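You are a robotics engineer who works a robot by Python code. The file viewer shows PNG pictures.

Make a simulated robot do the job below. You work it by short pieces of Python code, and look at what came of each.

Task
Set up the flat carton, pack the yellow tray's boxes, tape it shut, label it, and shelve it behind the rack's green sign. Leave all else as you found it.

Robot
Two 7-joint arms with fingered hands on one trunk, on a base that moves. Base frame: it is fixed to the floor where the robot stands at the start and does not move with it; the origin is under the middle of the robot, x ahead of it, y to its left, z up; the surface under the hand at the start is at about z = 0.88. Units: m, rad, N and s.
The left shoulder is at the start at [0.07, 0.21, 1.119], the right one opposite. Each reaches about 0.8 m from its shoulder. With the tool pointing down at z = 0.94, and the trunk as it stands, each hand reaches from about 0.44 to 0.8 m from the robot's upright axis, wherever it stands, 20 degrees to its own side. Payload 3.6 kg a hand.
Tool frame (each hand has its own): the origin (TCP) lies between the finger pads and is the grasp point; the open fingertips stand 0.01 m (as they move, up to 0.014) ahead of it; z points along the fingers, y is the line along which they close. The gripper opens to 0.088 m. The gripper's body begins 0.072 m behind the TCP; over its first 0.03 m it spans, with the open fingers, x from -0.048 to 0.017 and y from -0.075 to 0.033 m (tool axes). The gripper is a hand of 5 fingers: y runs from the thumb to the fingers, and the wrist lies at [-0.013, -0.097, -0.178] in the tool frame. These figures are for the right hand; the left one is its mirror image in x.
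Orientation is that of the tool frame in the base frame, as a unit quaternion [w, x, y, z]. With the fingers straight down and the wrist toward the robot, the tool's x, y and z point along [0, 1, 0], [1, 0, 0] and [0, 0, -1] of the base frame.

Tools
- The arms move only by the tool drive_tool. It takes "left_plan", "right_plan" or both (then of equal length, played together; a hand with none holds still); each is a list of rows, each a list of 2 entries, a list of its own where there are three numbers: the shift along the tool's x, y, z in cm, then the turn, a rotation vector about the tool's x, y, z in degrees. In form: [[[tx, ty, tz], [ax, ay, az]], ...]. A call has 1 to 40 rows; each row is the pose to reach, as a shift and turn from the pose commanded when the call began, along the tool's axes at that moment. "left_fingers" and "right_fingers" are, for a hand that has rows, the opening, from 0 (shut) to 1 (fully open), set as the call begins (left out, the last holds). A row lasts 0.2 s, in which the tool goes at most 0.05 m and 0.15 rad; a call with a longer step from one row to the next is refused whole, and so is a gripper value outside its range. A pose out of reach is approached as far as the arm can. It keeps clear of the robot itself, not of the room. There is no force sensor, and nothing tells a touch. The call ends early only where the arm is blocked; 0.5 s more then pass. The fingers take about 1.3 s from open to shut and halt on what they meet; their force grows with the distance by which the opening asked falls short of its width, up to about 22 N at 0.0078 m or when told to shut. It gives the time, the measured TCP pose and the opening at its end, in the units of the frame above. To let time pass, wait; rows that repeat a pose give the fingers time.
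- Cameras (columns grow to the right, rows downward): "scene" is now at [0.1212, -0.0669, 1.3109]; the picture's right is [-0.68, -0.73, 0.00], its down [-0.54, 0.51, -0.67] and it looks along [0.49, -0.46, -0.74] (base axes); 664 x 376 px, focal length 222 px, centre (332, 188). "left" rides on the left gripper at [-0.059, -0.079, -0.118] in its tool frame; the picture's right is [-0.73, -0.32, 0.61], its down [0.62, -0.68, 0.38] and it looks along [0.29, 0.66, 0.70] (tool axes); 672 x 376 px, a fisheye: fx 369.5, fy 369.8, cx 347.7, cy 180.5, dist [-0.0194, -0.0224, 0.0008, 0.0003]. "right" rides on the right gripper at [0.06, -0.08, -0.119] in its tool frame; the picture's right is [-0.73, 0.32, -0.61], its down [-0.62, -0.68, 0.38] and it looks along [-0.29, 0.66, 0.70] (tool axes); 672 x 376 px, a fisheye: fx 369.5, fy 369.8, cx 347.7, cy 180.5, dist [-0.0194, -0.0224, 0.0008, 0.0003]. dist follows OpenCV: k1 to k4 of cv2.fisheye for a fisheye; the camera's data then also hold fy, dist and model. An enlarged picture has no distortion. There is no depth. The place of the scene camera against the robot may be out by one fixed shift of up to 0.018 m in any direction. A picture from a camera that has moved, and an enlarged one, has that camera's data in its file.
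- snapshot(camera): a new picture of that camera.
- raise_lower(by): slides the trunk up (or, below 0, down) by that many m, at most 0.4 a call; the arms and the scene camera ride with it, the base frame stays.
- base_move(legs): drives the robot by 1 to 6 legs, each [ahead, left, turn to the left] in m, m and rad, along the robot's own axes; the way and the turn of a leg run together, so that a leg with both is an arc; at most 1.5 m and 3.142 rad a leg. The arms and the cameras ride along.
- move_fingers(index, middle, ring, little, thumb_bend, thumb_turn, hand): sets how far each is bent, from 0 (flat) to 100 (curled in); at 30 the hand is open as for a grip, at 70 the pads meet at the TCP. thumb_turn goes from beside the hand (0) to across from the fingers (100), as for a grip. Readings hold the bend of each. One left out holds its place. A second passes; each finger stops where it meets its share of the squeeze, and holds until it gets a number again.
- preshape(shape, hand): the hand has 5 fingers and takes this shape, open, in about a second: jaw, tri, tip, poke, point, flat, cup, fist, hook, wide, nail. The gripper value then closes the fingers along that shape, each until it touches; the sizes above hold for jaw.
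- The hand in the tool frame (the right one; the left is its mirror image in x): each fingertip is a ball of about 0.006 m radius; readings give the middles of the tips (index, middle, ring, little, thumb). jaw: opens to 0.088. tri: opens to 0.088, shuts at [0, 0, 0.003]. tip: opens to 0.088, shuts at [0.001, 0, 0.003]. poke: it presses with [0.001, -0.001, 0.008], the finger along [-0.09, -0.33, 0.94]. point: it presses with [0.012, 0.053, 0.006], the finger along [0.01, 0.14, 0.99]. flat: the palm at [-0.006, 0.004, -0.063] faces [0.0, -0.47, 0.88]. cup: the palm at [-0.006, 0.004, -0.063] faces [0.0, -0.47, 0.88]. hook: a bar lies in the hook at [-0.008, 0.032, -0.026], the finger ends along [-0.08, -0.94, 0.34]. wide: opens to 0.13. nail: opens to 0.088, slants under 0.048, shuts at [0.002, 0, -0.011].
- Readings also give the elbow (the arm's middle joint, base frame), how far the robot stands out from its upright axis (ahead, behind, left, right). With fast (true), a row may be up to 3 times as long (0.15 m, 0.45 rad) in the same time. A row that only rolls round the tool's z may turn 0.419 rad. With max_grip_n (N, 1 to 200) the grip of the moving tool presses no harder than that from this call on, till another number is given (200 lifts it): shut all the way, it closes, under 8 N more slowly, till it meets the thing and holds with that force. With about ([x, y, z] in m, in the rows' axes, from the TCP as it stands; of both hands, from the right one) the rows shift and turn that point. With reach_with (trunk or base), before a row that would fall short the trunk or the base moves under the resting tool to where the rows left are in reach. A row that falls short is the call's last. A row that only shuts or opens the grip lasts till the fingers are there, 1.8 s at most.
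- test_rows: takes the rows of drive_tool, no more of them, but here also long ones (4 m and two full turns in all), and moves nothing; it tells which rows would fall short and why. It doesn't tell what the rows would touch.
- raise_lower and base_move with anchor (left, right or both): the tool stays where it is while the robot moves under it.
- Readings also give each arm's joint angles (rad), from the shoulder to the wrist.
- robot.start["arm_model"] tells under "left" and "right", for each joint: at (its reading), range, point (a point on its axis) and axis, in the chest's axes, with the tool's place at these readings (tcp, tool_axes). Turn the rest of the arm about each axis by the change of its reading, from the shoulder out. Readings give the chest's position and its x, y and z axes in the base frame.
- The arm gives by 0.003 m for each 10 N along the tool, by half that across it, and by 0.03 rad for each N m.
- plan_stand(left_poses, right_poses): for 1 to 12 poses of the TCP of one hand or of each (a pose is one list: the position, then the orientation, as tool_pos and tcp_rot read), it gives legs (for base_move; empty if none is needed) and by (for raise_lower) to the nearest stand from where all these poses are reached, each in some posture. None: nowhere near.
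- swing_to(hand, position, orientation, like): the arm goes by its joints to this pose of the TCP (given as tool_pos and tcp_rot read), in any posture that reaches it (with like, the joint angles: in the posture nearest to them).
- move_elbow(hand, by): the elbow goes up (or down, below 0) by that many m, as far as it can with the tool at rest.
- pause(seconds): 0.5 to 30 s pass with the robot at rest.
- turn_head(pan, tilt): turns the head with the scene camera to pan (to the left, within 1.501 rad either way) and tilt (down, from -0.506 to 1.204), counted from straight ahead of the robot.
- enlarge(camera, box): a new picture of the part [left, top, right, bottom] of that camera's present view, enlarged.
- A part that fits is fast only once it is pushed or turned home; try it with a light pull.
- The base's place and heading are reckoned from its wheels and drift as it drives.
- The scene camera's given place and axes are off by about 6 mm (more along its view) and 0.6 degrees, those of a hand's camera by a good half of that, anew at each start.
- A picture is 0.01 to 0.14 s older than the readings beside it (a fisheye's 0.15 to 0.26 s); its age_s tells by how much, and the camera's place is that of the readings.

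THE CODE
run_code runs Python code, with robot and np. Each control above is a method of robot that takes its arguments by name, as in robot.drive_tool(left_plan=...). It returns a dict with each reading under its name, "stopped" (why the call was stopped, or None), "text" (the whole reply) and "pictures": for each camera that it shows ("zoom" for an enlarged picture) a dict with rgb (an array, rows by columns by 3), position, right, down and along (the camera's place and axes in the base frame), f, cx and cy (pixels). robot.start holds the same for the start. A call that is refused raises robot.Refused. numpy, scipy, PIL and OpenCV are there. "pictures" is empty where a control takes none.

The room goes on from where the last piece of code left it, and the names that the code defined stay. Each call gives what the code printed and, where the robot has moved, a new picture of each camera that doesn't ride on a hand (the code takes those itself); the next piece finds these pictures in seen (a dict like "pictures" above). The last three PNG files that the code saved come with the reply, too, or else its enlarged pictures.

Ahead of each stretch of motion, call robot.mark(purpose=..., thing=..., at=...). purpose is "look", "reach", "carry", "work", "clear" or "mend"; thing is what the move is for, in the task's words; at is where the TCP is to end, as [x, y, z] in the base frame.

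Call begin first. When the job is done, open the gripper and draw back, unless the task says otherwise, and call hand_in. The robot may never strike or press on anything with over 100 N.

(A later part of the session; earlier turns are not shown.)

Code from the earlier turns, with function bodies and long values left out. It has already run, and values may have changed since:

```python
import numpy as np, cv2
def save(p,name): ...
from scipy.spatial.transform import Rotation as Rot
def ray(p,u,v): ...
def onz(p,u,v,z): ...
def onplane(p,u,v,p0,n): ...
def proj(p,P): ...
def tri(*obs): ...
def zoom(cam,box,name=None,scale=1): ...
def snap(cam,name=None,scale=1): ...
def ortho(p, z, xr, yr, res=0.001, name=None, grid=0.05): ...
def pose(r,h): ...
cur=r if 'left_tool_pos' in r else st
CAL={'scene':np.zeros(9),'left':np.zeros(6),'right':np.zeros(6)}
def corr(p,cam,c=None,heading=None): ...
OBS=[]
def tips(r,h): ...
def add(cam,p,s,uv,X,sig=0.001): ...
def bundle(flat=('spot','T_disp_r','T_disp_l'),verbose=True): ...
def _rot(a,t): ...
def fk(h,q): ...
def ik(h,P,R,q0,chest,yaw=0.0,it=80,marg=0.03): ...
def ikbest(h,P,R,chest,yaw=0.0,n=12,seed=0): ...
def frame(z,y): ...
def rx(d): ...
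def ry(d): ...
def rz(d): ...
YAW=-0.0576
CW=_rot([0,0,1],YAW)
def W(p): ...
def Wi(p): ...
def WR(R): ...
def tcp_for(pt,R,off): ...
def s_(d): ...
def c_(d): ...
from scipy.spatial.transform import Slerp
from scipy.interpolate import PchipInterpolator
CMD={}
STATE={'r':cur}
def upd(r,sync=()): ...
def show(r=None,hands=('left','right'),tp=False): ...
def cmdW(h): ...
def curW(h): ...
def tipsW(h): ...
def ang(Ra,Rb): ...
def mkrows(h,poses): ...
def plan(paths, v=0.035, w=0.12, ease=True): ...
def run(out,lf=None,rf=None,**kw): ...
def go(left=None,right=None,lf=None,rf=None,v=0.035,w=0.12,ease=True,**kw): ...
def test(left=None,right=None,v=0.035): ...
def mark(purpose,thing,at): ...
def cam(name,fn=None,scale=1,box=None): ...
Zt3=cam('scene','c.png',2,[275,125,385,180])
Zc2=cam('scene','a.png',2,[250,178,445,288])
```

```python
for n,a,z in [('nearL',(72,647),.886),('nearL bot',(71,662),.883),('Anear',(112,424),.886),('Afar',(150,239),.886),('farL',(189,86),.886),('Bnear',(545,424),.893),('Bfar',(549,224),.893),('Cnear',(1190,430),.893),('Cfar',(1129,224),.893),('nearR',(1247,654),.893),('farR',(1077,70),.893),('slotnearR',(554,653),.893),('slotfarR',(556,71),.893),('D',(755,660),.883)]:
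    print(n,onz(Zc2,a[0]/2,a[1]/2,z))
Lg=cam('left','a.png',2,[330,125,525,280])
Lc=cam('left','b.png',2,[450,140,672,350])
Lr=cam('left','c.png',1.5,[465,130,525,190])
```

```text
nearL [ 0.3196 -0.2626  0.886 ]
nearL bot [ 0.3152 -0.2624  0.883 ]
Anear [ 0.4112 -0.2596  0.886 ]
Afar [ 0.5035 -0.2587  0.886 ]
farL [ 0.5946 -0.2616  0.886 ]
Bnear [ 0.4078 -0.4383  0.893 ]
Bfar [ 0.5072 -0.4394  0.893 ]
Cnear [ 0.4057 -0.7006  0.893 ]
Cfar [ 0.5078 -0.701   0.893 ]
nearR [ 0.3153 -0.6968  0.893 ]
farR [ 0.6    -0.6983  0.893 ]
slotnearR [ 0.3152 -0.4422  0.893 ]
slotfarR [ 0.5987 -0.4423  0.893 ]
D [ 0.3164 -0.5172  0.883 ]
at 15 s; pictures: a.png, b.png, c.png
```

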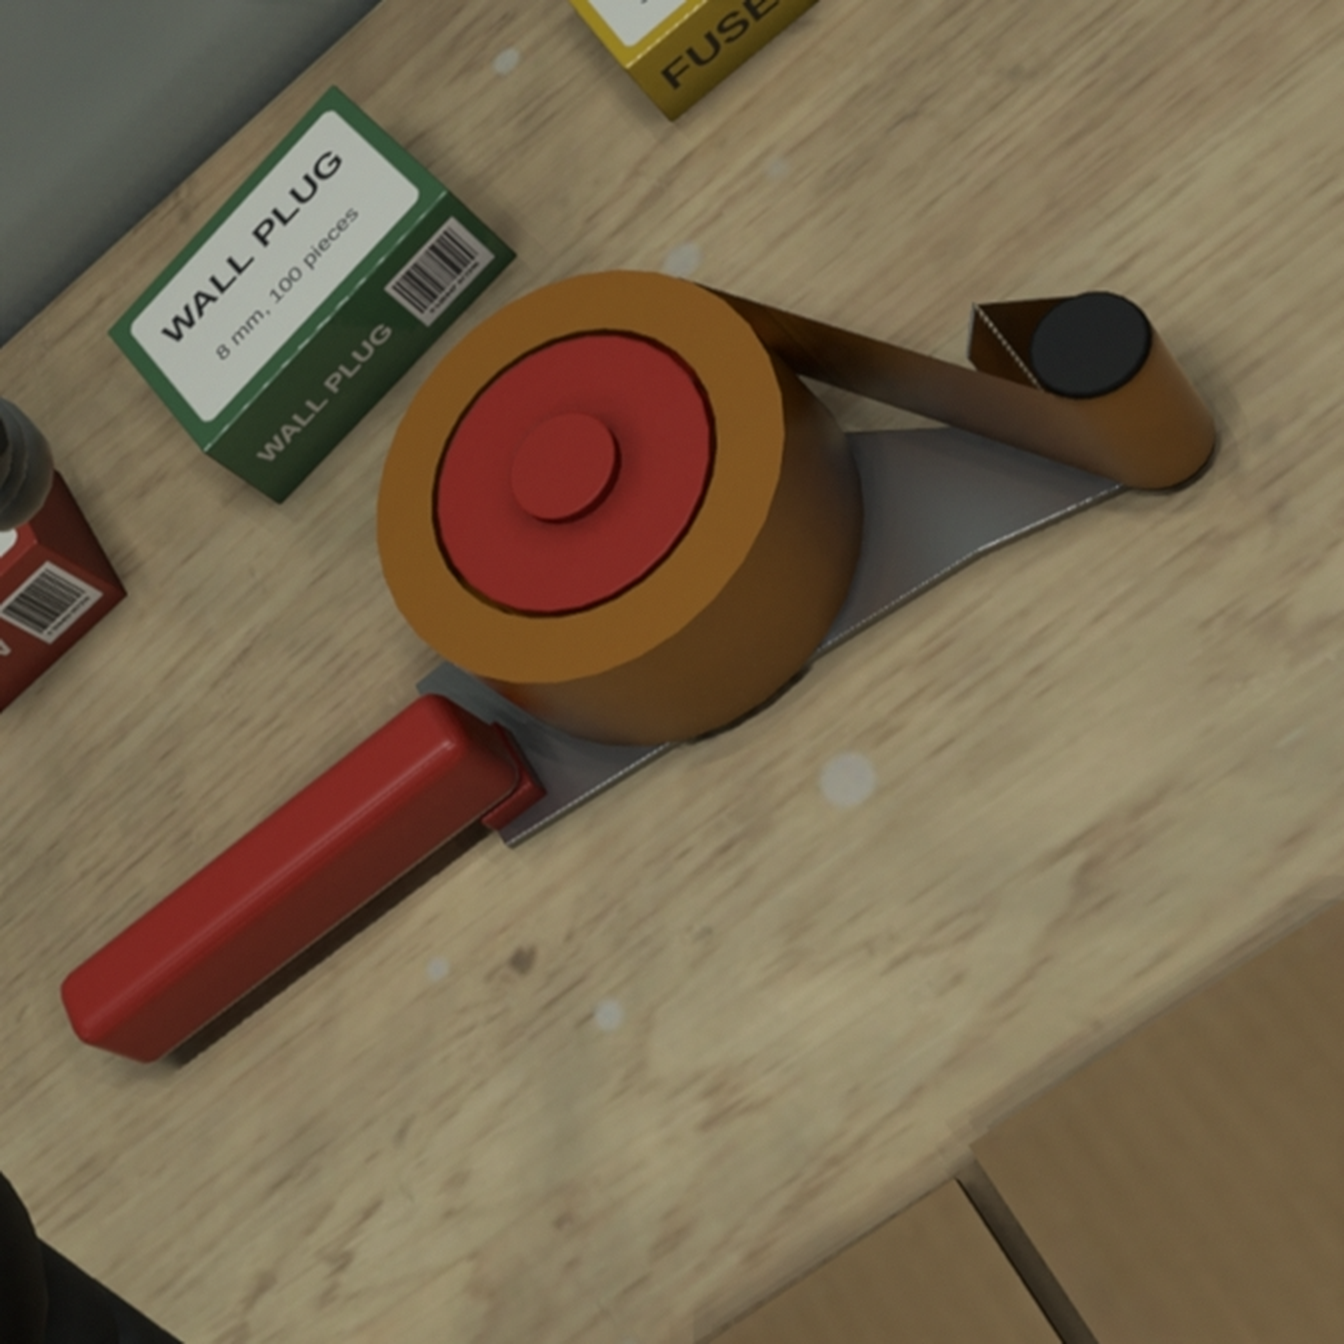

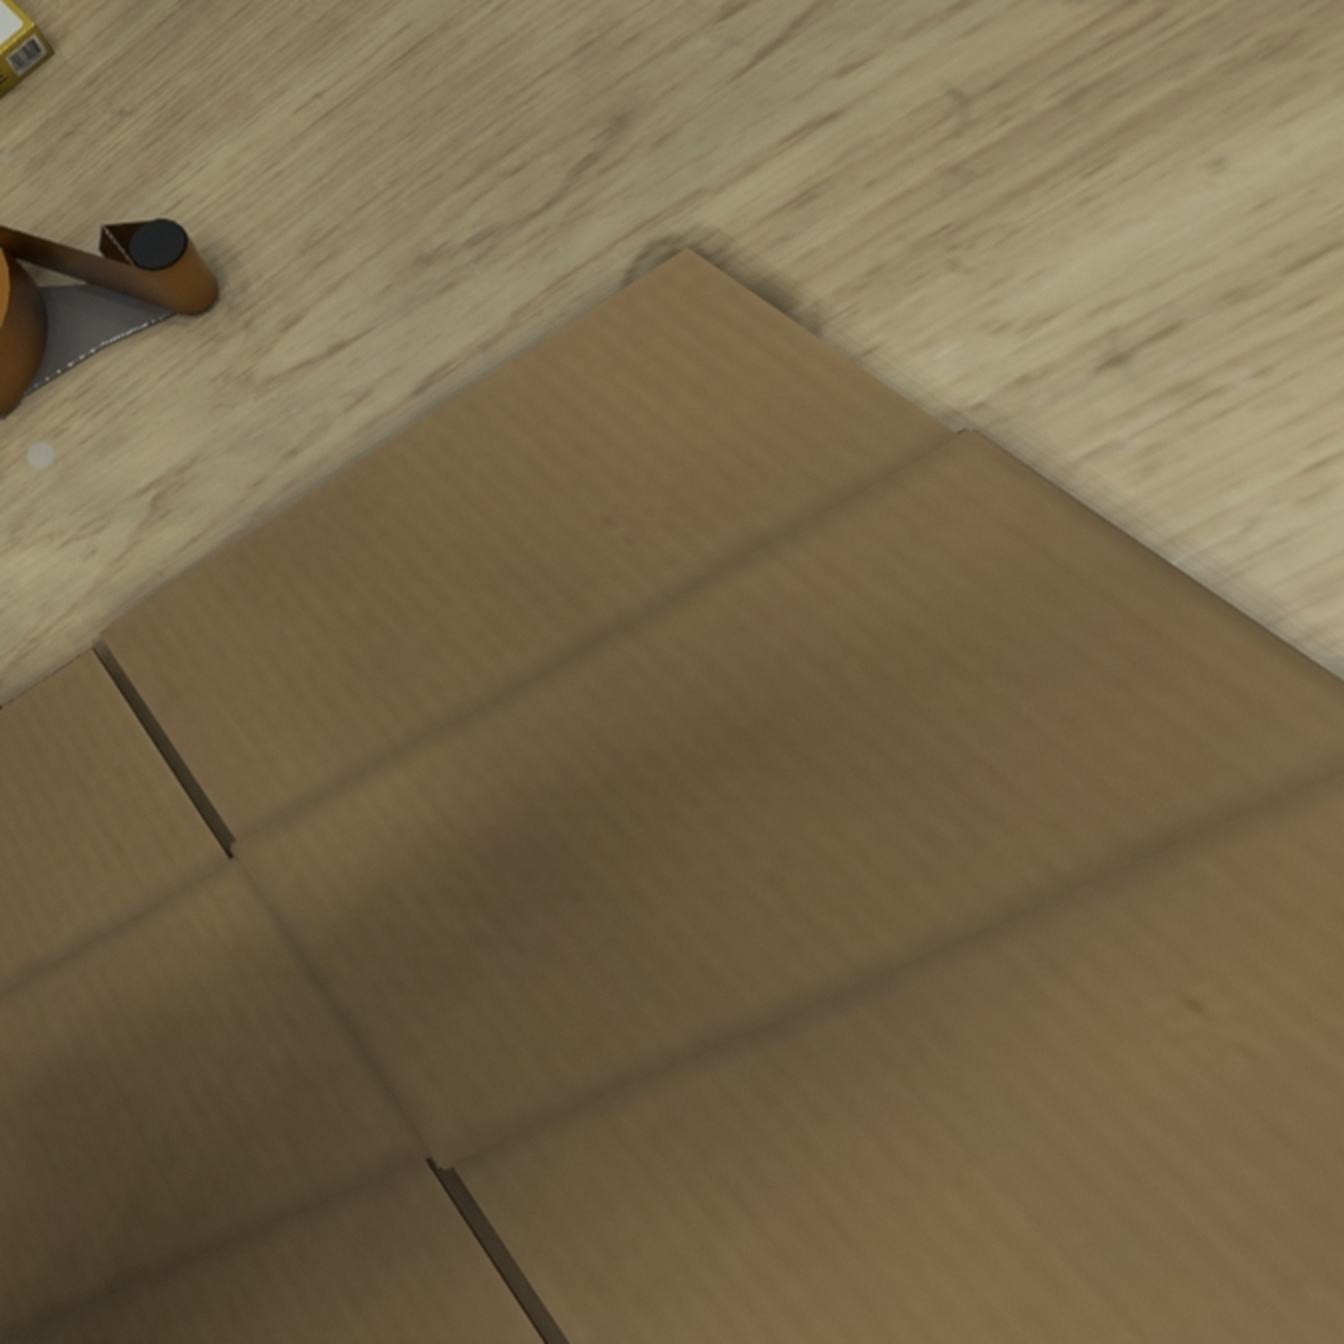

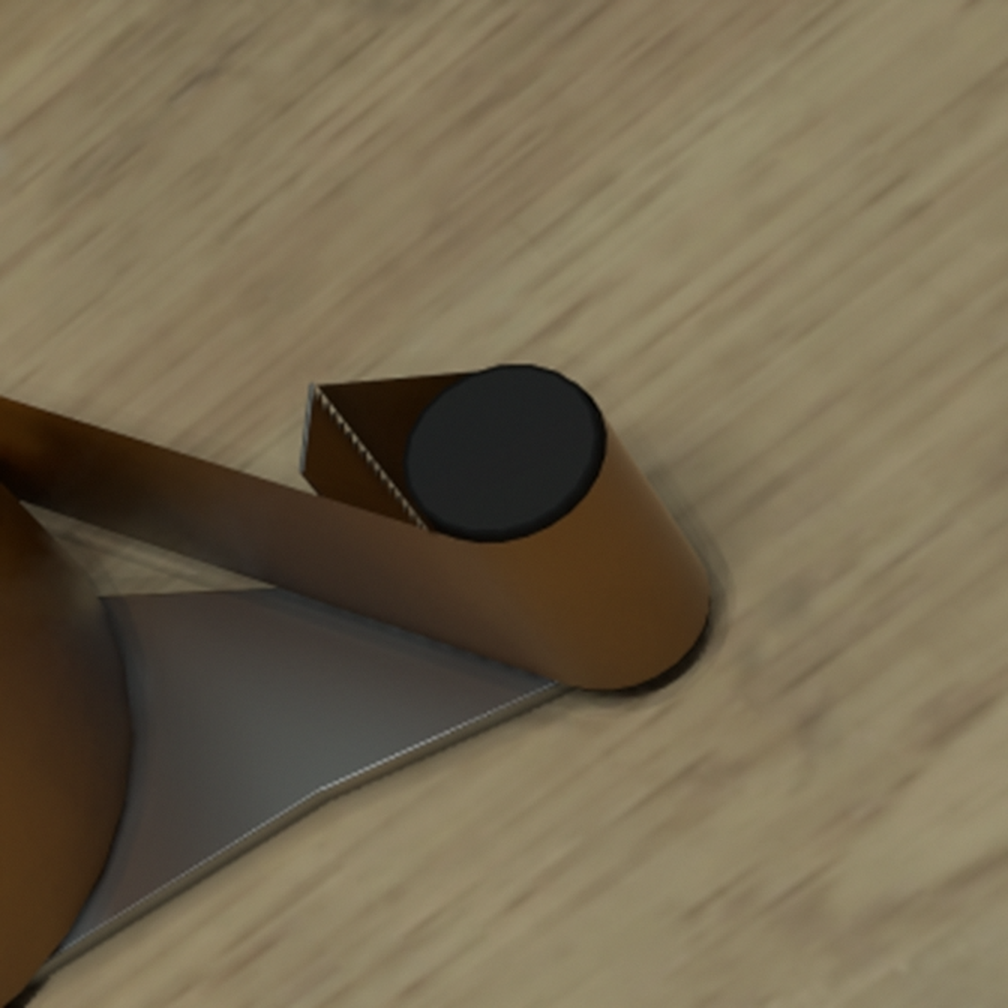

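```python
def addc(p,s,uv,X,sig=0.0007): OBS.append((p['cam'],p['raw'],uv[0]/s,uv[1]/s,X,sig))
for k,a,b in [('T_s2',(755,614),(848,780)),('T_s3',(492,647),(608,1015)),('T_s4',(390,561),(437,968)),('T_s5',(856,124),(506,62)),('wp_fr',(747,29),(334,86)),('wp_fl',(467,51),(108,332)),('T_wp_nl',(491,251),(279,503)),('T_fuse',(936,228),(673,122)),('blade_tip',(1057,377),(976,305)),('blade_root',(1032,401),(969,357)),('roller_top',(1104,432),(1090,345)),('hub',(741,297),(564,466)),('plate_c',(500,520),(510,846))]:
    addc(Zt3,2,a,k);addc(Lg,2,b,k)
for k,a,b in [('c_farR',(1077,70),(689,249)),('c_Cfar',(1129,224),(968,429)),('c_slotfar',(556,71),(103,641)),('c_Bnear',(541,423),(429,1158)),('c_slotnearin',(555,431),(453,1168))]:
    addc(Zc2,2,a,k);addc(Lc,2,b,k)
LM=bundle(verbose=False); print(CAL)
for k in LM: print(k,Wi(LM[k]))
def recal(p):
    q=corr(p['raw'],p['cam']); q['raw']=p['raw']; q['cam']=p['cam']
    for k in('position','right','down','along'): q[k]=Wi(q[k])
    return q
Lg=recal(Lg);Zt3=recal(Zt3);Zc2=recal(Zc2)
ortho(Lg,0.932,(0.64,0.86),(-0.66,-0.26),0.0003,'a.png',grid=0.02)
ortho(Lg,0.921,(0.64,0.86),(-0.66,-0.26),0.0003,'b.png',grid=0.02)
for n,a,z in [('Anear',(112,424),.886),('Afar',(150,239),.886),('Cnear',(1190,430),.893),('Cfar',(1129,224),.893),('D',(755,660),.883)]:
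    print(n,onz(Zc2,a[0]/2,a[1]/2,z))
```

```text
{'scene': array([ 0.0021,  0.0063, -0.0048, -0.0028, -0.0013, -0.0038, -0.0016,  0.001 , -0.0077]), 'left': array([ 0.0038, -0.0026, -0.009 ,  0.0004,  0.001 , -0.0004]), 'right': array([-0.0002, -0.0014,  0.0037, -0.0004, -0.0006, -0.0035])}
T_disp_l [0.7042 0.1263 0.8795]
T_disp_r [0.7027 0.0102 0.8791]
T_fuse [ 0.878  -0.5344  0.8791]
T_s2 [ 0.6862 -0.4684  0.8794]
T_s3 [ 0.6731 -0.3896  0.8791]
T_s4 [ 0.7102 -0.3564  0.8791]
T_s5 [ 0.94   -0.5089  0.8791]
T_wp_nl [ 0.8638 -0.3795  0.8794]
blade_root [ 0.7234 -0.5498  0.9318]
blade_tip [ 0.7313 -0.5578  0.9343]
bodyleft_far [ 0.5037 -0.2614  0.8847]
c_Bnear [ 0.4088 -0.4417  0.89  ]
c_Cfar [ 0.5081 -0.7055  0.8907]
c_farR [ 0.5963 -0.7007  0.8955]
c_slotfar [ 0.5921 -0.4474  0.8989]
c_slotnearin [ 0.4045 -0.447   0.8917]
farleft [ 0.5945 -0.2651  0.8847]
hub [ 0.7655 -0.4643  0.937 ]
lab_bl [0.6692 0.1058 0.9528]
lab_br [0.6687 0.0296 0.9527]
lab_tr [0.7838 0.0297 0.9533]
nail_fl [0.5516 0.0558 0.9154]
nearleft_bot [ 0.3147 -0.2649  0.8816]
nearleft_top [ 0.3179 -0.265   0.8872]
plate_c [ 0.7235 -0.39    0.8833]
roller_top [ 0.7053 -0.569   0.9355]
slot_far_out_L [ 0.5963 -0.4417  0.8896]
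slot_near_R [ 0.3144 -0.4449  0.892 ]
slot_near_in [ 0.4045 -0.4384  0.8952]
spot [ 0.6859 -0.467   0.8792]
wp_fl [ 0.9265 -0.3703  0.9181]
wp_fr [ 0.9412 -0.4684  0.9176]
Anear [ 0.4103 -0.2646  0.886 ]
Afar [ 0.5024 -0.2637  0.886 ]
Cnear [ 0.4046 -0.7049  0.893 ]
Cfar [ 0.5065 -0.7052  0.893 ]
D [ 0.3155 -0.5219  0.883 ]
at 15 s; pictures: a.png, b.png
```

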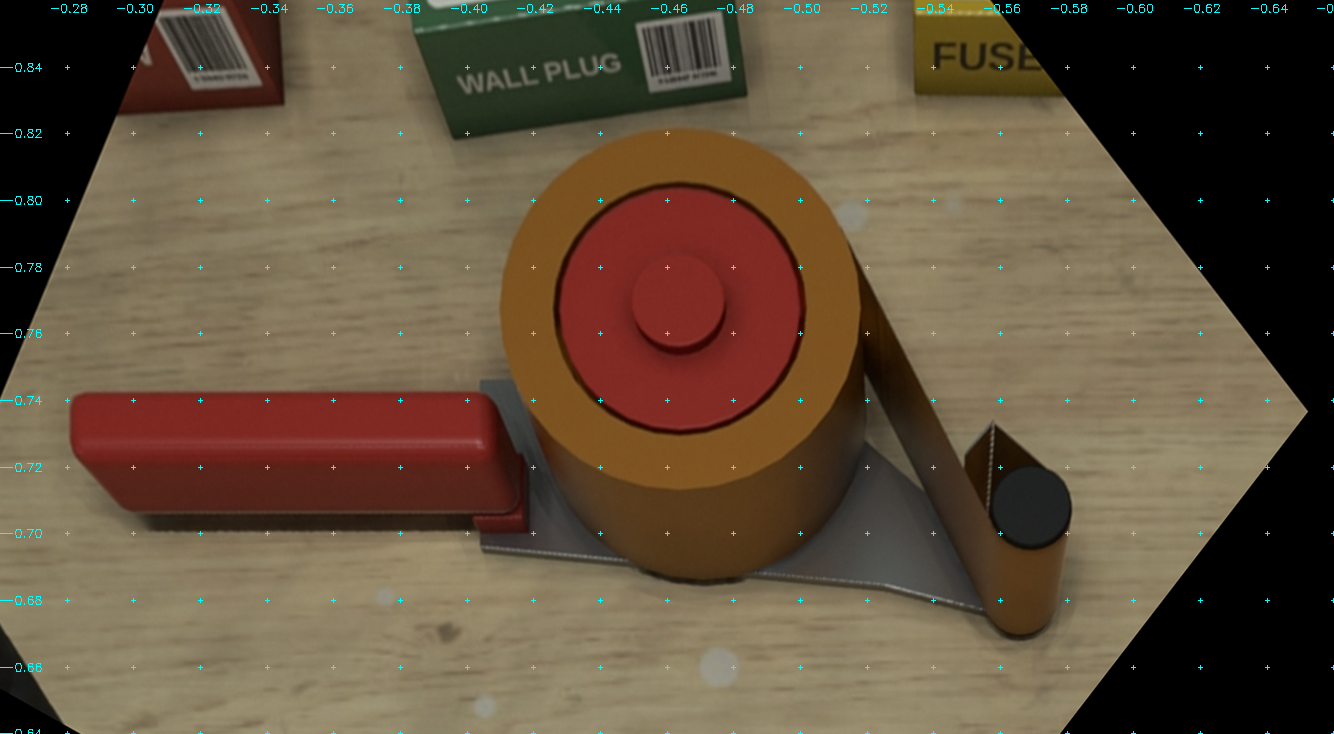

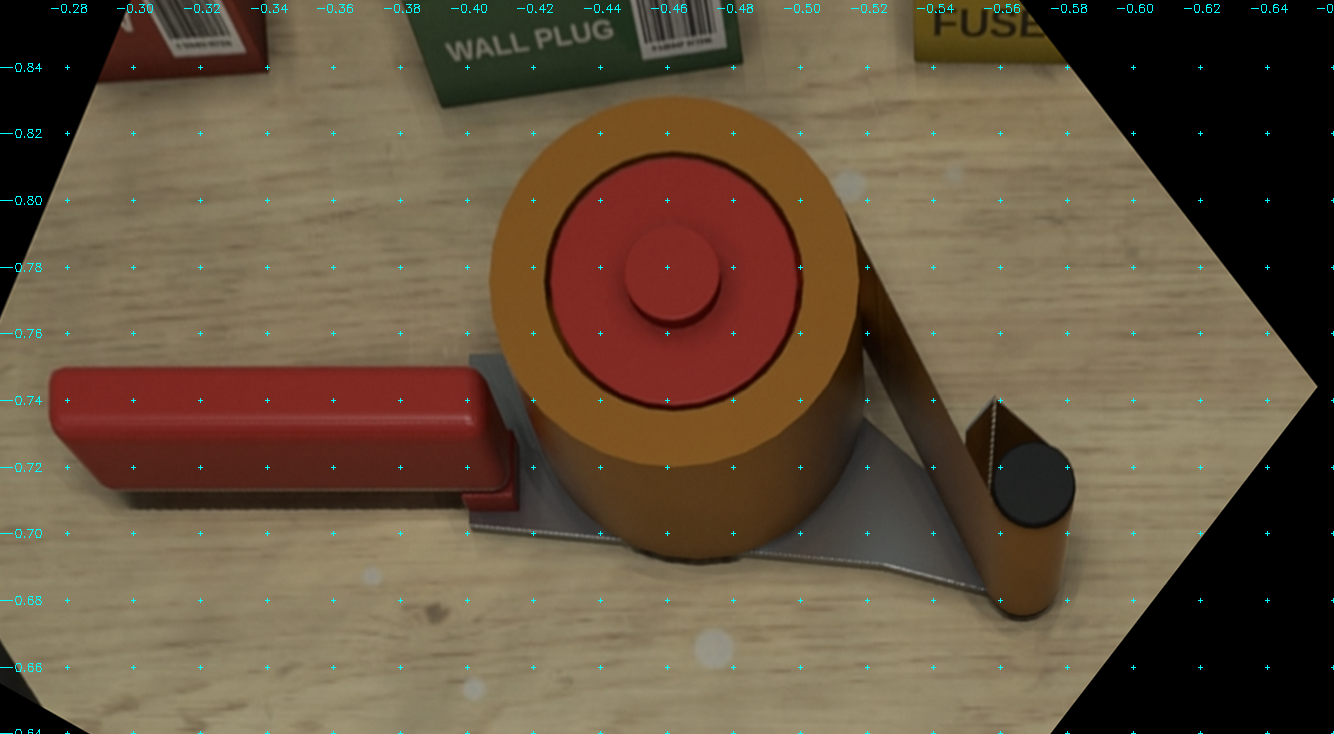

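```python
mark('reach','flat carton',[0.456,-0.70,0.90])
upd(robot.preshape(shape='flat',hand='left')); print(STATE['r']['left_fingertips'],STATE['r']['left_bend'])
ft=np.array(STATE['r']['left_fingertips'])
RL=frame([0,s_(8),-c_(8)],[0,-1,0]); RR=frame([0,s_(30),-c_(30)],[0,1,0])
print((RL@ft.T).T)
PL=tcp_for([.456,-.245,.93],RL,ft[1]); PR=tcp_for([.456,-.722,.925],RR,[0,-.016,.003])
test(left=[(PL+[0,-.03,.1],RL),(PL,RL)],right=[(PR+[-.03,-.04,.1],RR),(PR,RR)])
```

```text
[[-0.0091, 0.079, -0.0183], [0.0089, 0.084, -0.0111], [0.0272, 0.0785, -0.0169], [0.0435, 0.0603, -0.026], [-0.0413, 0.0431, -0.0361]] [1.0, 4.0, 3.0, 7.0, 32.0, 13.0]
[[-0.0091 -0.0808  0.0071]
 [ 0.0089 -0.0847 -0.0007]
 [ 0.0272 -0.0801  0.0058]
 [ 0.0435 -0.0633  0.0174]
 [-0.0413 -0.0477  0.0298]]
18 rows; right hand would fall short: row 13, 14, 15, 16, 17, 18 (row 13: joint 1, 5 at its end (1 is at the shoulder); short by 0.008 m and 0.052 rad; another posture of the arm reaches the last pose; with reach_with the robot looks for a place from which the rows are in reach)
left fingertips at the last pose, as now bent (base frame): [[0.42, -0.264, 0.939], [0.438, -0.269, 0.931], [0.456, -0.266, 0.938], [0.474, -0.249, 0.949], [0.39, -0.229, 0.963]]
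right fingertips at the last pose, as now bent (base frame): [[0.41, -0.691, 0.959], [0.424, -0.691, 0.959], [0.438, -0.693, 0.962], [0.45, -0.703, 0.974], [0.41, -0.777, 0.911]]
at 16 s; pictures: scene
```

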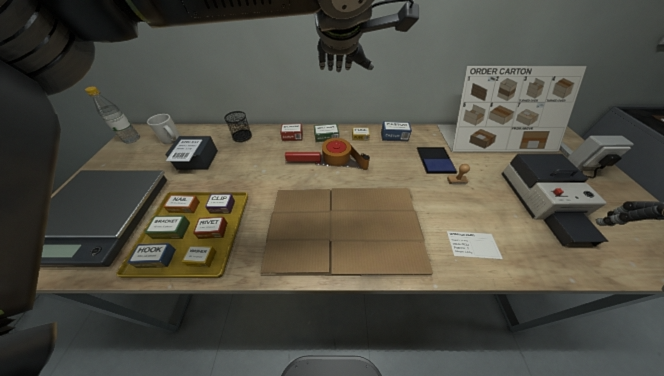

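```python
def chestW(): return Wi(STATE['r']['chest position'])
def yawW(): return STATE['r']['robot x, y, heading'][2]-YAW
def sols(h,P,R,n=30,chest=None,top=8):
    out=ikbest(h,P,R,chestW() if chest is None else chest,yawW(),n=n)
    for o in out[:top]: print(round(float(o[1]),3),o[2].round(2),'elbow',o[3][3].round(2),'wrist',o[3][5].round(2))
    return out
o=sols('right',PR,RR,top=14)
print(); o=sols('left',PL,RL,top=10)
print(); o=sols('right',[.36,-.52,.97],frame([1,0,-.5],[0,1,0]),top=8)
print(); o=sols('right',[.46,-.52,1.13],frame([.3,0,-1],[0,1,0]),top=8)
```

```text
-0.21 [ 1.35  0.97 -2.04  1.16 -0.07  1.2   1.  ] elbow [ 0.23 -0.89  1.21] wrist [ 0.47 -0.88  1.04]
-0.207 [ 1.5   0.91 -2.33  1.16  0.13  1.21  0.88] elbow [ 0.25 -0.88  1.23] wrist [ 0.47 -0.88  1.04]
-0.169 [ 1.05  1.01 -1.53  1.16 -0.4   1.24  1.18] elbow [ 0.21 -0.9   1.18] wrist [ 0.47 -0.88  1.04]
-0.093 [ 0.8   0.97 -1.09  1.16  2.48 -1.32 -1.82] elbow [ 0.19 -0.89  1.14] wrist [ 0.47 -0.88  1.04]
-0.089 [ 1.56  0.86 -2.48  1.16  0.25  1.22  0.81] elbow [ 0.26 -0.88  1.24] wrist [ 0.47 -0.88  1.04]
-0.03 [ 0.67  0.92 -0.85  1.16 -0.81  1.38  1.39] elbow [ 0.19 -0.89  1.12] wrist [ 0.47 -0.88  1.04]
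-0.03 [ 0.67  0.92 -0.85  1.16  2.33 -1.38 -1.75] elbow [ 0.19 -0.89  1.12] wrist [ 0.47 -0.88  1.04]
-0.03 [ 0.67  0.92 -0.84  1.16 -0.81  1.38  1.39] elbow [ 0.19 -0.89  1.12] wrist [ 0.47 -0.88  1.04]
-0.03 [ 0.67  0.92 -0.85  1.16  2.33 -1.38 -1.75] elbow [ 0.19 -0.89  1.12] wrist [ 0.47 -0.88  1.04]
-0.03 [ 0.67  0.92 -0.85  1.16  2.33 -1.38 -1.75] elbow [ 0.19 -0.89  1.12] wrist [ 0.47 -0.88  1.04]
-0.03 [ 0.67  0.92 -0.85  1.16  2.33 -1.38 -1.75] elbow [ 0.19 -0.89  1.12] wrist [ 0.47 -0.88  1.04]
-0.03 [ 0.67  0.92 -0.84  1.16 -0.81  1.38  1.39] elbow [ 0.19 -0.89  1.12] wrist [ 0.47 -0.88  1.04]
-0.03 [ 1.58  0.84 -2.54  1.15 -2.83 -1.23 -2.36] elbow [ 0.26 -0.87  1.25] wrist [ 0.47 -0.88  1.04]
-0.03 [ 1.58  0.84 -2.54  1.15 -2.83 -1.23 -2.36] elbow [ 0.26 -0.87  1.25] wrist [ 0.47 -0.88  1.04]

-0.45 [ 1.44  1.07 -1.87  1.57  2.04 -0.96 -1.31] elbow [0.21 0.02 1.24] wrist [ 0.46 -0.09  1.12]
-0.29 [ 1.1   1.08 -1.4   1.57  1.84 -1.12 -1.24] elbow [0.2  0.02 1.2 ] wrist [ 0.46 -0.09  1.12]
-0.071 [ 1.85 -0.14  2.49  1.57  1.38  1.2   0.32] elbow [ 0.35 -0.26  1.33] wrist [ 0.46 -0.09  1.12]
-0.052 [ 1.86  0.9  -2.51  1.57 -0.65  0.73  1.58] elbow [ 0.25 -0.01  1.3 ] wrist [ 0.46 -0.09  1.12]
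-0.03 [ 1.87 -0.11  2.54  1.57 -1.8  -1.16 -2.81] elbow [ 0.34 -0.25  1.34] wrist [ 0.46 -0.09  1.12]
-0.03 [ 1.72 -0.27  2.28  1.57 -1.57 -1.38 -2.83] elbow [ 0.35 -0.29  1.3 ] wrist [ 0.46 -0.09  1.12]
-0.03 [-1.12  2.51  0.2   1.57  0.01  0.64  1.12] elbow [ 0.28 -0.06  1.35] wrist [ 0.46 -0.09  1.12]
-0.03 [ 0.68  0.96 -0.77  1.57  1.57 -1.38 -1.2 ] elbow [0.18 0.   1.13] wrist [ 0.46 -0.09  1.12]
-0.03 [ 0.68  0.96 -0.77  1.57  1.57 -1.38 -1.2 ] elbow [0.18 0.   1.13] wrist [ 0.46 -0.09  1.12]
-0.03 [-1.12  2.51  0.2   1.57  0.    0.63  1.12] elbow [ 0.28 -0.06  1.35] wrist [ 0.46 -0.09  1.12]

-0.094 [ 1.    0.97 -1.94  2.42 -0.6  -0.89  0.33] elbow [ 0.2  -0.89  1.16] wrist [ 0.21 -0.62  1.06]
-0.094 [-0.47  0.12 -0.22  2.42 -2.56  0.85  1.3 ] elbow [-0.07 -0.69  0.98] wrist [ 0.21 -0.62  1.06]
-0.094 [-0.45  0.19 -0.25  2.42 -2.59  0.82  1.38] elbow [-0.06 -0.71  0.98] wrist [ 0.21 -0.62  1.06]
-0.094 [ 1.28  0.87 -2.26  2.42 -0.66 -1.01  0.53] elbow [ 0.25 -0.88  1.19] wrist [ 0.21 -0.62  1.06]
-0.094 [ 0.36  0.98 -1.24  2.42 -0.4  -0.71 -0.13] elbow [ 0.12 -0.9   1.09] wrist [ 0.21 -0.62  1.06]
-0.094 [-0.5  -0.05 -0.14  2.42  0.64 -0.96 -2.03] elbow [-0.08 -0.64  0.99] wrist [ 0.21 -0.62  1.06]
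-0.094 [ 1.02  0.97 -1.96  2.42  2.54  0.89 -2.8 ] elbow [ 0.21 -0.89  1.16] wrist [ 0.21 -0.62  1.06]
-0.094 [ 0.13  0.92 -0.99  2.42 -0.27 -0.66 -0.36] elbow [ 0.09 -0.88  1.07] wrist [ 0.21 -0.62  1.06]

-0.495 [ 1.94  0.82 -1.91  1.97 -1.25  0.72  2.51] elbow [ 0.26 -0.86  1.34] wrist [ 0.42 -0.62  1.3 ]
-0.383 [ 2.15  0.74 -2.18  1.97 -1.04  0.56  2.38] elbow [ 0.26 -0.84  1.39] wrist [ 0.42 -0.62  1.3 ]
-0.273 [ 1.35  0.81 -1.18  1.97  1.57 -1.14 -0.55] elbow [ 0.27 -0.86  1.23] wrist [ 0.42 -0.62  1.3 ]
-0.121 [-0.92  2.44  0.86  1.97 -0.93  0.5   2.31] elbow [ 0.25 -0.84  1.41] wrist [ 0.42 -0.62  1.3 ]
-0.083 [ 2.36  0.58 -2.48  1.97 -0.55  0.38  2.01] elbow [ 0.25 -0.81  1.44] wrist [ 0.42 -0.62  1.3 ]
-0.082 [ 1.13  0.71 -0.9   1.97 -1.68  1.33  2.58] elbow [ 0.28 -0.84  1.18] wrist [ 0.42 -0.62  1.3 ]
-0.047 [ 2.39  0.55 -2.52  1.97 -0.45  0.36  1.92] elbow [ 0.25 -0.8   1.45] wrist [ 0.42 -0.62  1.3 ]
-0.038 [ 1.09  0.69 -0.84  1.97  1.43 -1.38 -0.57] elbow [ 0.28 -0.83  1.17] wrist [ 0.42 -0.62  1.3 ]
at 16 s; pictures: none, as the robot has not moved
```

```python
def jpath(h,q1,n=11):
    q0=np.array(STATE['r'][h+'_joint angles'])
    for t in np.linspace(0,1,n):
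        p,R_,pts,_=fk(h,q0+(q1-q0)*t); print(round(t,1),(p+chestW()).round(2),'wrist',(pts[5]+chestW()).round(2),'elbow',(pts[3]+chestW()).round(2))
RR=rz(-20)@frame([0,s_(30),-c_(30)],[0,1,0])
PR=tcp_for([.456,-.722,.925],RR,[0,-.016,.003]); PRh=PR+[-.02,-.02,.09]
for q0 in([1.05,1.01,-1.53,1.16,-.4,1.24,1.18],[1.05,1.01,-1.53,1.16,2.5,-1.24,-1.8]):
    q,e,pts=ik('right',PRh,RR,q0,chestW(),yawW()); print(q.round(2),e); jpath('right',q)
    for P,R in [(PR-[0,0,.04],RR),([.456,-.6,1.04],RR),([.456,-.46,1.06],RR),([.40,-.6,1.15],frame([.4,.3,-1],[0,1,0])),([.33,-.52,1.0],frame([1,0,-1],[0,1,0])),([.38,-.52,.97],frame([1,0,-.8],[0,1,0])),([.46,-.52,1.13],frame([.2,0,-1],[0,1,0]))]:
        q,e,pts=ik('right',P,R,q,chestW(),yawW()); print('  ',q.round(2),round(e,4),pts[3].round(2))
```

```text
[ 1.12  1.38 -1.49  1.67 -0.36  0.85  1.45] 4.651075861702594e-05
0.0 [ 0.24 -0.86  1.16] wrist [ 0.15 -0.88  1.34] elbow [-0.11 -0.92  1.21]
0.1 [ 0.32 -0.87  1.16] wrist [ 0.18 -0.89  1.31] elbow [-0.08 -0.92  1.17]
0.2 [ 0.39 -0.86  1.16] wrist [ 0.22 -0.89  1.28] elbow [-0.04 -0.93  1.15]
0.3 [ 0.45 -0.84  1.17] wrist [ 0.27 -0.88  1.25] elbow [ 0.   -0.93  1.14]
0.4 [ 0.5  -0.81  1.18] wrist [ 0.31 -0.86  1.23] elbow [ 0.04 -0.93  1.14]
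0.5 [ 0.53 -0.77  1.19] wrist [ 0.34 -0.84  1.21] elbow [ 0.07 -0.94  1.14]
0.6 [ 0.54 -0.73  1.19] wrist [ 0.37 -0.83  1.19] elbow [ 0.1  -0.94  1.16]
0.7 [ 0.54 -0.7   1.17] wrist [ 0.39 -0.83  1.18] elbow [ 0.12 -0.94  1.18]
0.8 [ 0.52 -0.68  1.13] wrist [ 0.4  -0.84  1.16] elbow [ 0.13 -0.94  1.2 ]
0.9 [ 0.49 -0.69  1.08] wrist [ 0.4  -0.86  1.14] elbow [ 0.13 -0.95  1.22]
1.0 [ 0.44 -0.73  1.03] wrist [ 0.39 -0.9   1.13] elbow [ 0.12 -0.95  1.23]
   [ 0.91  1.1  -1.53  1.33 -0.2   0.84  1.11] 0.0 [ 0.18 -0.92  1.17]
   [ 1.33  1.19 -1.68  1.88 -0.51  0.48  1.72] 0.0 [ 0.18 -0.93  1.23]
   [ 1.63  0.83 -1.98  1.97 -0.73  0.08  2.17] 0.0001 [ 0.27 -0.86  1.27]
   [ 2.07  1.29 -2.06  2.19 -0.86  0.65  1.92] 0.0 [ 0.15 -0.94  1.31]
   [ 0.8   1.03 -1.41  2.48 -2.83  0.79  2.97] 0.0298 [ 0.18 -0.9   1.15]
   [ 0.92  1.01 -1.49  2.38 -2.83  0.72  2.97] 0.0327 [ 0.2  -0.9   1.16]
   [ 1.54  0.81 -1.42  1.9  -1.38  1.05  2.55] 0.0 [ 0.28 -0.86  1.27]
[ 1.04  1.38 -1.39  1.66  2.75 -0.86 -1.67] 8.739440422673917e-05
0.0 [ 0.24 -0.86  1.16] wrist [ 0.15 -0.88  1.34] elbow [-0.11 -0.92  1.21]
0.1 [ 0.27 -0.82  1.14] wrist [ 0.18 -0.89  1.31] elbow [-0.08 -0.92  1.17]
0.2 [ 0.3  -0.78  1.13] wrist [ 0.22 -0.89  1.28] elbow [-0.04 -0.93  1.15]
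0.3 [ 0.32 -0.74  1.12] wrist [ 0.26 -0.88  1.25] elbow [-0.   -0.93  1.14]
0.4 [ 0.34 -0.7   1.12] wrist [ 0.3  -0.87  1.23] elbow [ 0.03 -0.93  1.14]
0.5 [ 0.36 -0.68  1.11] wrist [ 0.34 -0.85  1.21] elbow [ 0.07 -0.94  1.14]
0.6 [ 0.37 -0.66  1.1 ] wrist [ 0.36 -0.84  1.19] elbow [ 0.09 -0.94  1.16]
0.7 [ 0.39 -0.65  1.09] wrist [ 0.38 -0.83  1.18] elbow [ 0.11 -0.94  1.17]
0.8 [ 0.41 -0.66  1.07] wrist [ 0.39 -0.84  1.16] elbow [ 0.12 -0.94  1.19]
0.9 [ 0.42 -0.69  1.05] wrist [ 0.4  -0.86  1.14] elbow [ 0.13 -0.95  1.21]
1.0 [ 0.44 -0.73  1.03] wrist [ 0.39 -0.9   1.13] elbow [ 0.12 -0.95  1.23]
   [ 0.8   1.09 -1.36  1.33  2.83 -0.85 -1.96] 0.0 [ 0.17 -0.91  1.16]
   [ 1.19  1.19 -1.51  1.88  2.51 -0.51 -1.32] 0.0 [ 0.18 -0.93  1.22]
   [ 1.58  0.84 -1.92  1.97  2.13 -0.11 -0.72] 0.0001 [ 0.27 -0.87  1.26]
   [ 1.79  1.32 -1.74  2.19  2.18 -0.72 -1.14] 0.0 [ 0.15 -0.95  1.29]
   [ 1.5   0.92 -2.21  2.48 -0.11 -0.76  0.49] 0.0287 [ 0.25 -0.89  1.24]
   [ 1.4   0.9  -2.18  2.39 -0.29 -0.8   0.51] 0.0 [ 0.25 -0.88  1.22]
   [ 2.09  0.73 -2.12  1.89  2.19 -0.67 -0.8 ] 0.0 [ 0.26 -0.84  1.38]
at 16 s; pictures: none, as the robot has not moved
```

```python
def quat(R):
    q=Rot.from_matrix(R).as_quat(); return [float(q[3]),float(q[0]),float(q[1]),float(q[2])]
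def swing(h,P,R,like=None):
    kw={} if like is None else {'like':[float(x) for x in like]}
    r=robot.swing_to(hand=h,position=[float(x) for x in W(P)],orientation=quat(WR(R)),**kw); upd(r)
    if r['stopped']: print('STOPPED',r['stopped']); upd(r,[h])
    else: CMD[h]=(W(P),WR(R))
    return r
RR=rz(-27)@frame([0,s_(30),-c_(30)],[0,1,0])
PR=tcp_for([.446,-.722,.92],RR,[0,-.016,.003]); PRh=PR+[-.02,-.02,.10]
q,e,pts=ik('right',PRh,RR,[1.04,1.38,-1.39,1.66,2.75,-.86,-1.67],chestW(),yawW()); print(q,e)
swing('right',PRh,RR,q); show()
test(left=[(PL+[0,-.03,.1],RL),(PL,RL)],right=[(PR+[-.01,-.01,.05],RR),(PR,RR)])
```

```text
[ 1.0118  1.4642 -1.3942  1.7953  2.7886 -0.6937 -1.6506] 8.265791844373011e-06
t 20.9 stopped None base [-0.0537, -0.4434, -0.057] chest [-0.0224 -0.4487  1.268 ]
left W [ 0.5193 -0.4709  1.2548] err mm [0. 0. 0.] deg [0. 0. 0.] w 0.0 bend [1.0, 0.0, 0.0, 2.0, 70.0, 0.0] q [2.087, 0.262, -1.695, 1.569, 1.443, -1.415, 1.325] elb [ 0.31 -0.18  1.42]
right W [ 0.4309 -0.7308  1.0314] err mm [-0.7  0.2  0.8] deg [-0.1  0.1  0.1] w 0.0877 bend [30.0, 30.0, 30.0, 30.0, 30.0, 97.0] q [0.939, 1.464, -1.306, 1.808, 2.758, -0.695, -1.62] elb [ 0.1  -0.96  1.24]
18 rows; every row is in reach
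left fingertips at the last pose, as now bent (base frame): [[0.419, -0.264, 0.939], [0.438, -0.276, 0.935], [0.456, -0.269, 0.94], [0.476, -0.252, 0.951], [0.397, -0.235, 0.965]]
right fingertips at the last pose, as now bent (base frame): [[0.428, -0.696, 0.953], [0.44, -0.702, 0.953], [0.452, -0.71, 0.956], [0.458, -0.725, 0.968], [0.388, -0.773, 0.905]]
at 21 s; pictures: scene
```

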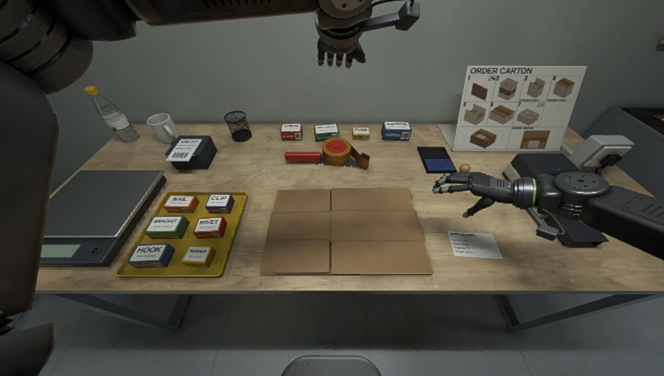

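```python
ft=np.array(STATE['r']['left_fingertips']); print(ft)
RL=rz(12)@frame([0,s_(12),-c_(12)],[0,-1,0])
PL=tcp_for([.456,-.245,.925],RL,ft[1])
go(left=[(PL+[0,-.03,.1],RL),(PL,RL)],right=[(PR+[-.01,-.01,.05],RR),(PR,RR)],rf=0.22); show(tp=True)
A1=cam('left','a.png',2);B1=cam('right','b.png',2);C1=cam('scene','c.png',2,[200,150,500,320])
```

```text
[[-0.0099  0.079  -0.0184]
 [ 0.0088  0.0892 -0.0165]
 [ 0.0268  0.082  -0.0195]
 [ 0.0464  0.0616 -0.0276]
 [-0.0336  0.0483 -0.0403]]
t 25.4 stopped None base [-0.0537, -0.4434, -0.057] chest [-0.0228 -0.4461  1.2685]
left W [ 0.4264 -0.1574  0.9294] err mm [-2.2  0.7  2. ] deg [ 0.2  0.3 -0.1] w 0.0 bend [1.0, 0.0, 0.0, 2.0, 70.0, 0.0] q [1.504, 1.145, -1.95, 1.74, 1.85, -0.852, -0.951] elb [0.19 0.03 1.25]
  tips [[0.4334, -0.2388, 0.9307], [0.4536, -0.2443, 0.9266], [0.4699, -0.2344, 0.931], [0.4854, -0.2125, 0.9431], [0.4051, -0.2188, 0.9587]]
right W [ 0.4517 -0.7118  0.9318] err mm [ 0.1 -0.8  1.2] deg [-0.1  0.1  0.2] w 0.0201 bend [61.0, 61.0, 61.0, 61.0, 61.0, 100.0] q [0.616, 1.215, -1.103, 1.573, 2.709, -0.684, -1.777] elb [ 0.13 -0.93  1.17]
  tips [[0.4536, -0.6952, 0.9375], [0.4672, -0.7017, 0.936], [0.4779, -0.7095, 0.94], [0.4879, -0.7187, 0.9491], [0.4462, -0.7234, 0.9216]]
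at 25 s; pictures: scene, a.png, b.png, c.png
```

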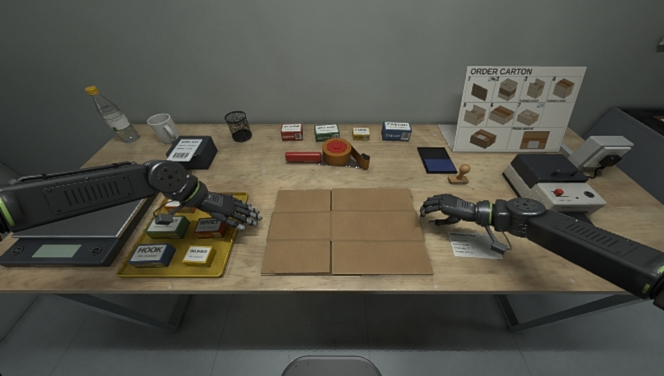

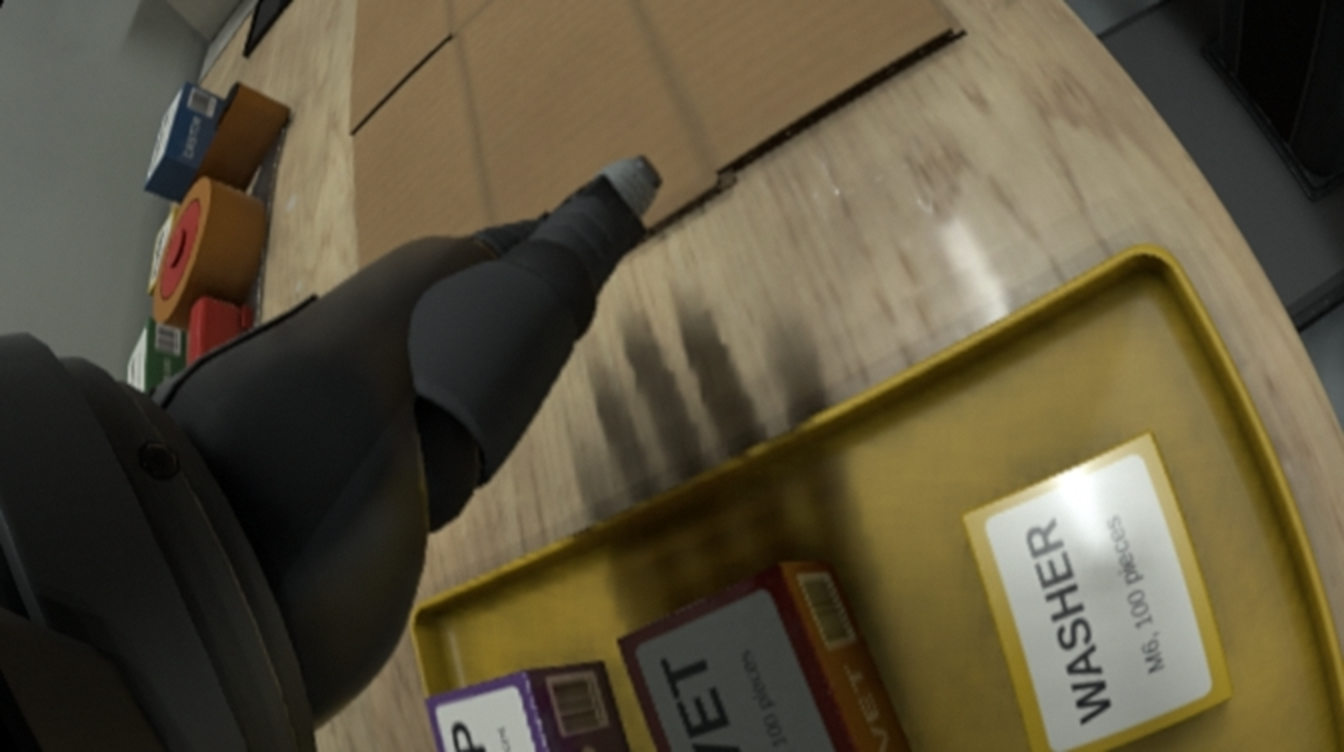

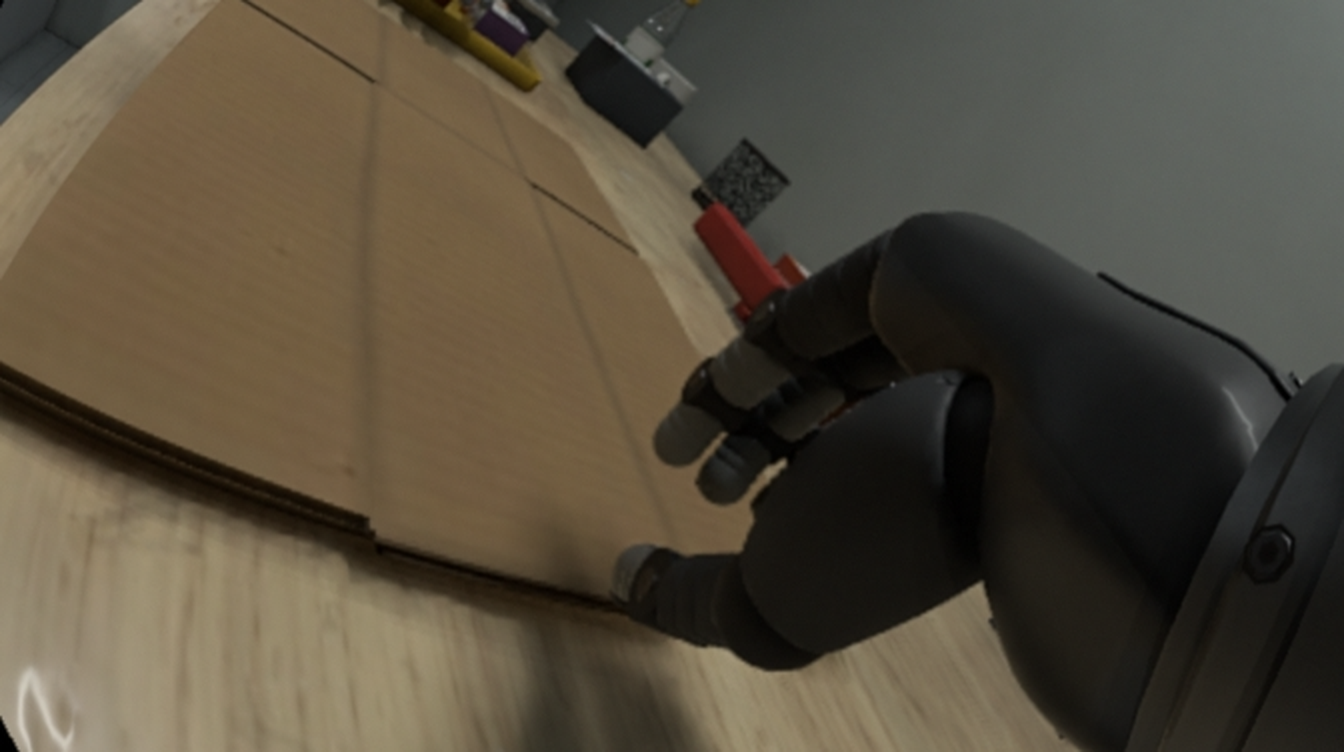

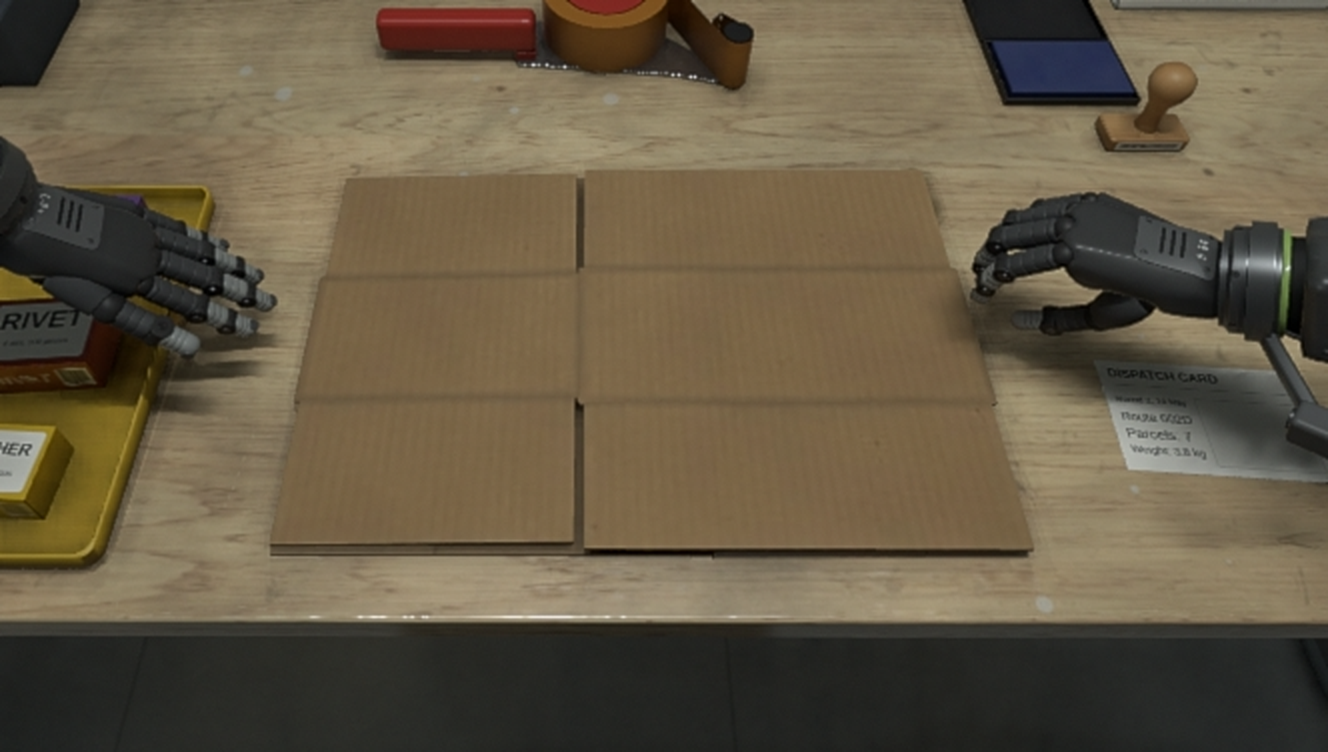

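```python
A2=cam('left','a.png',1.5,[290,0,500,130]);B2=cam('right','b.png',2,[150,170,430,345]);C2=cam('scene','c.png',2,[405,185,505,245])
print([ (proj(C2,t)*2).round() for t in tipsW('right')]); print([ (proj(B2,t)*2).round() for t in tipsW('right')]); print([(proj(C1,t)*2).round() for t in tipsW('left')])
for X in([.4103,-.2646,.886],[.3179,-.265,.887],[.3147,-.2649,.883]): print('A',proj(A2,X)*1.5)
for X in([.4046,-.7049,.893],[.5065,-.7052,.893]): print('B',proj(B2,X)*2)
```

```text
[array([250., 405.]), array([261., 357.]), array([288., 308.]), array([330., 248.]), array([364., 473.])]
[array([938., 430.]), array([1030.,  518.]), array([1139.,  574.]), array([1286.,  610.]), array([870., 726.])]
[array([245., 330.]), array([263., 306.]), array([251., 280.]), array([218., 249.]), array([187., 346.])]
A [292.9209 664.0438]
A [860.74   267.9997]
A [890.2283 272.4811]
B [271.6309 657.5713]
B [996.0778 817.7584]
at 25 s; pictures: a.png, b.png, c.png
```

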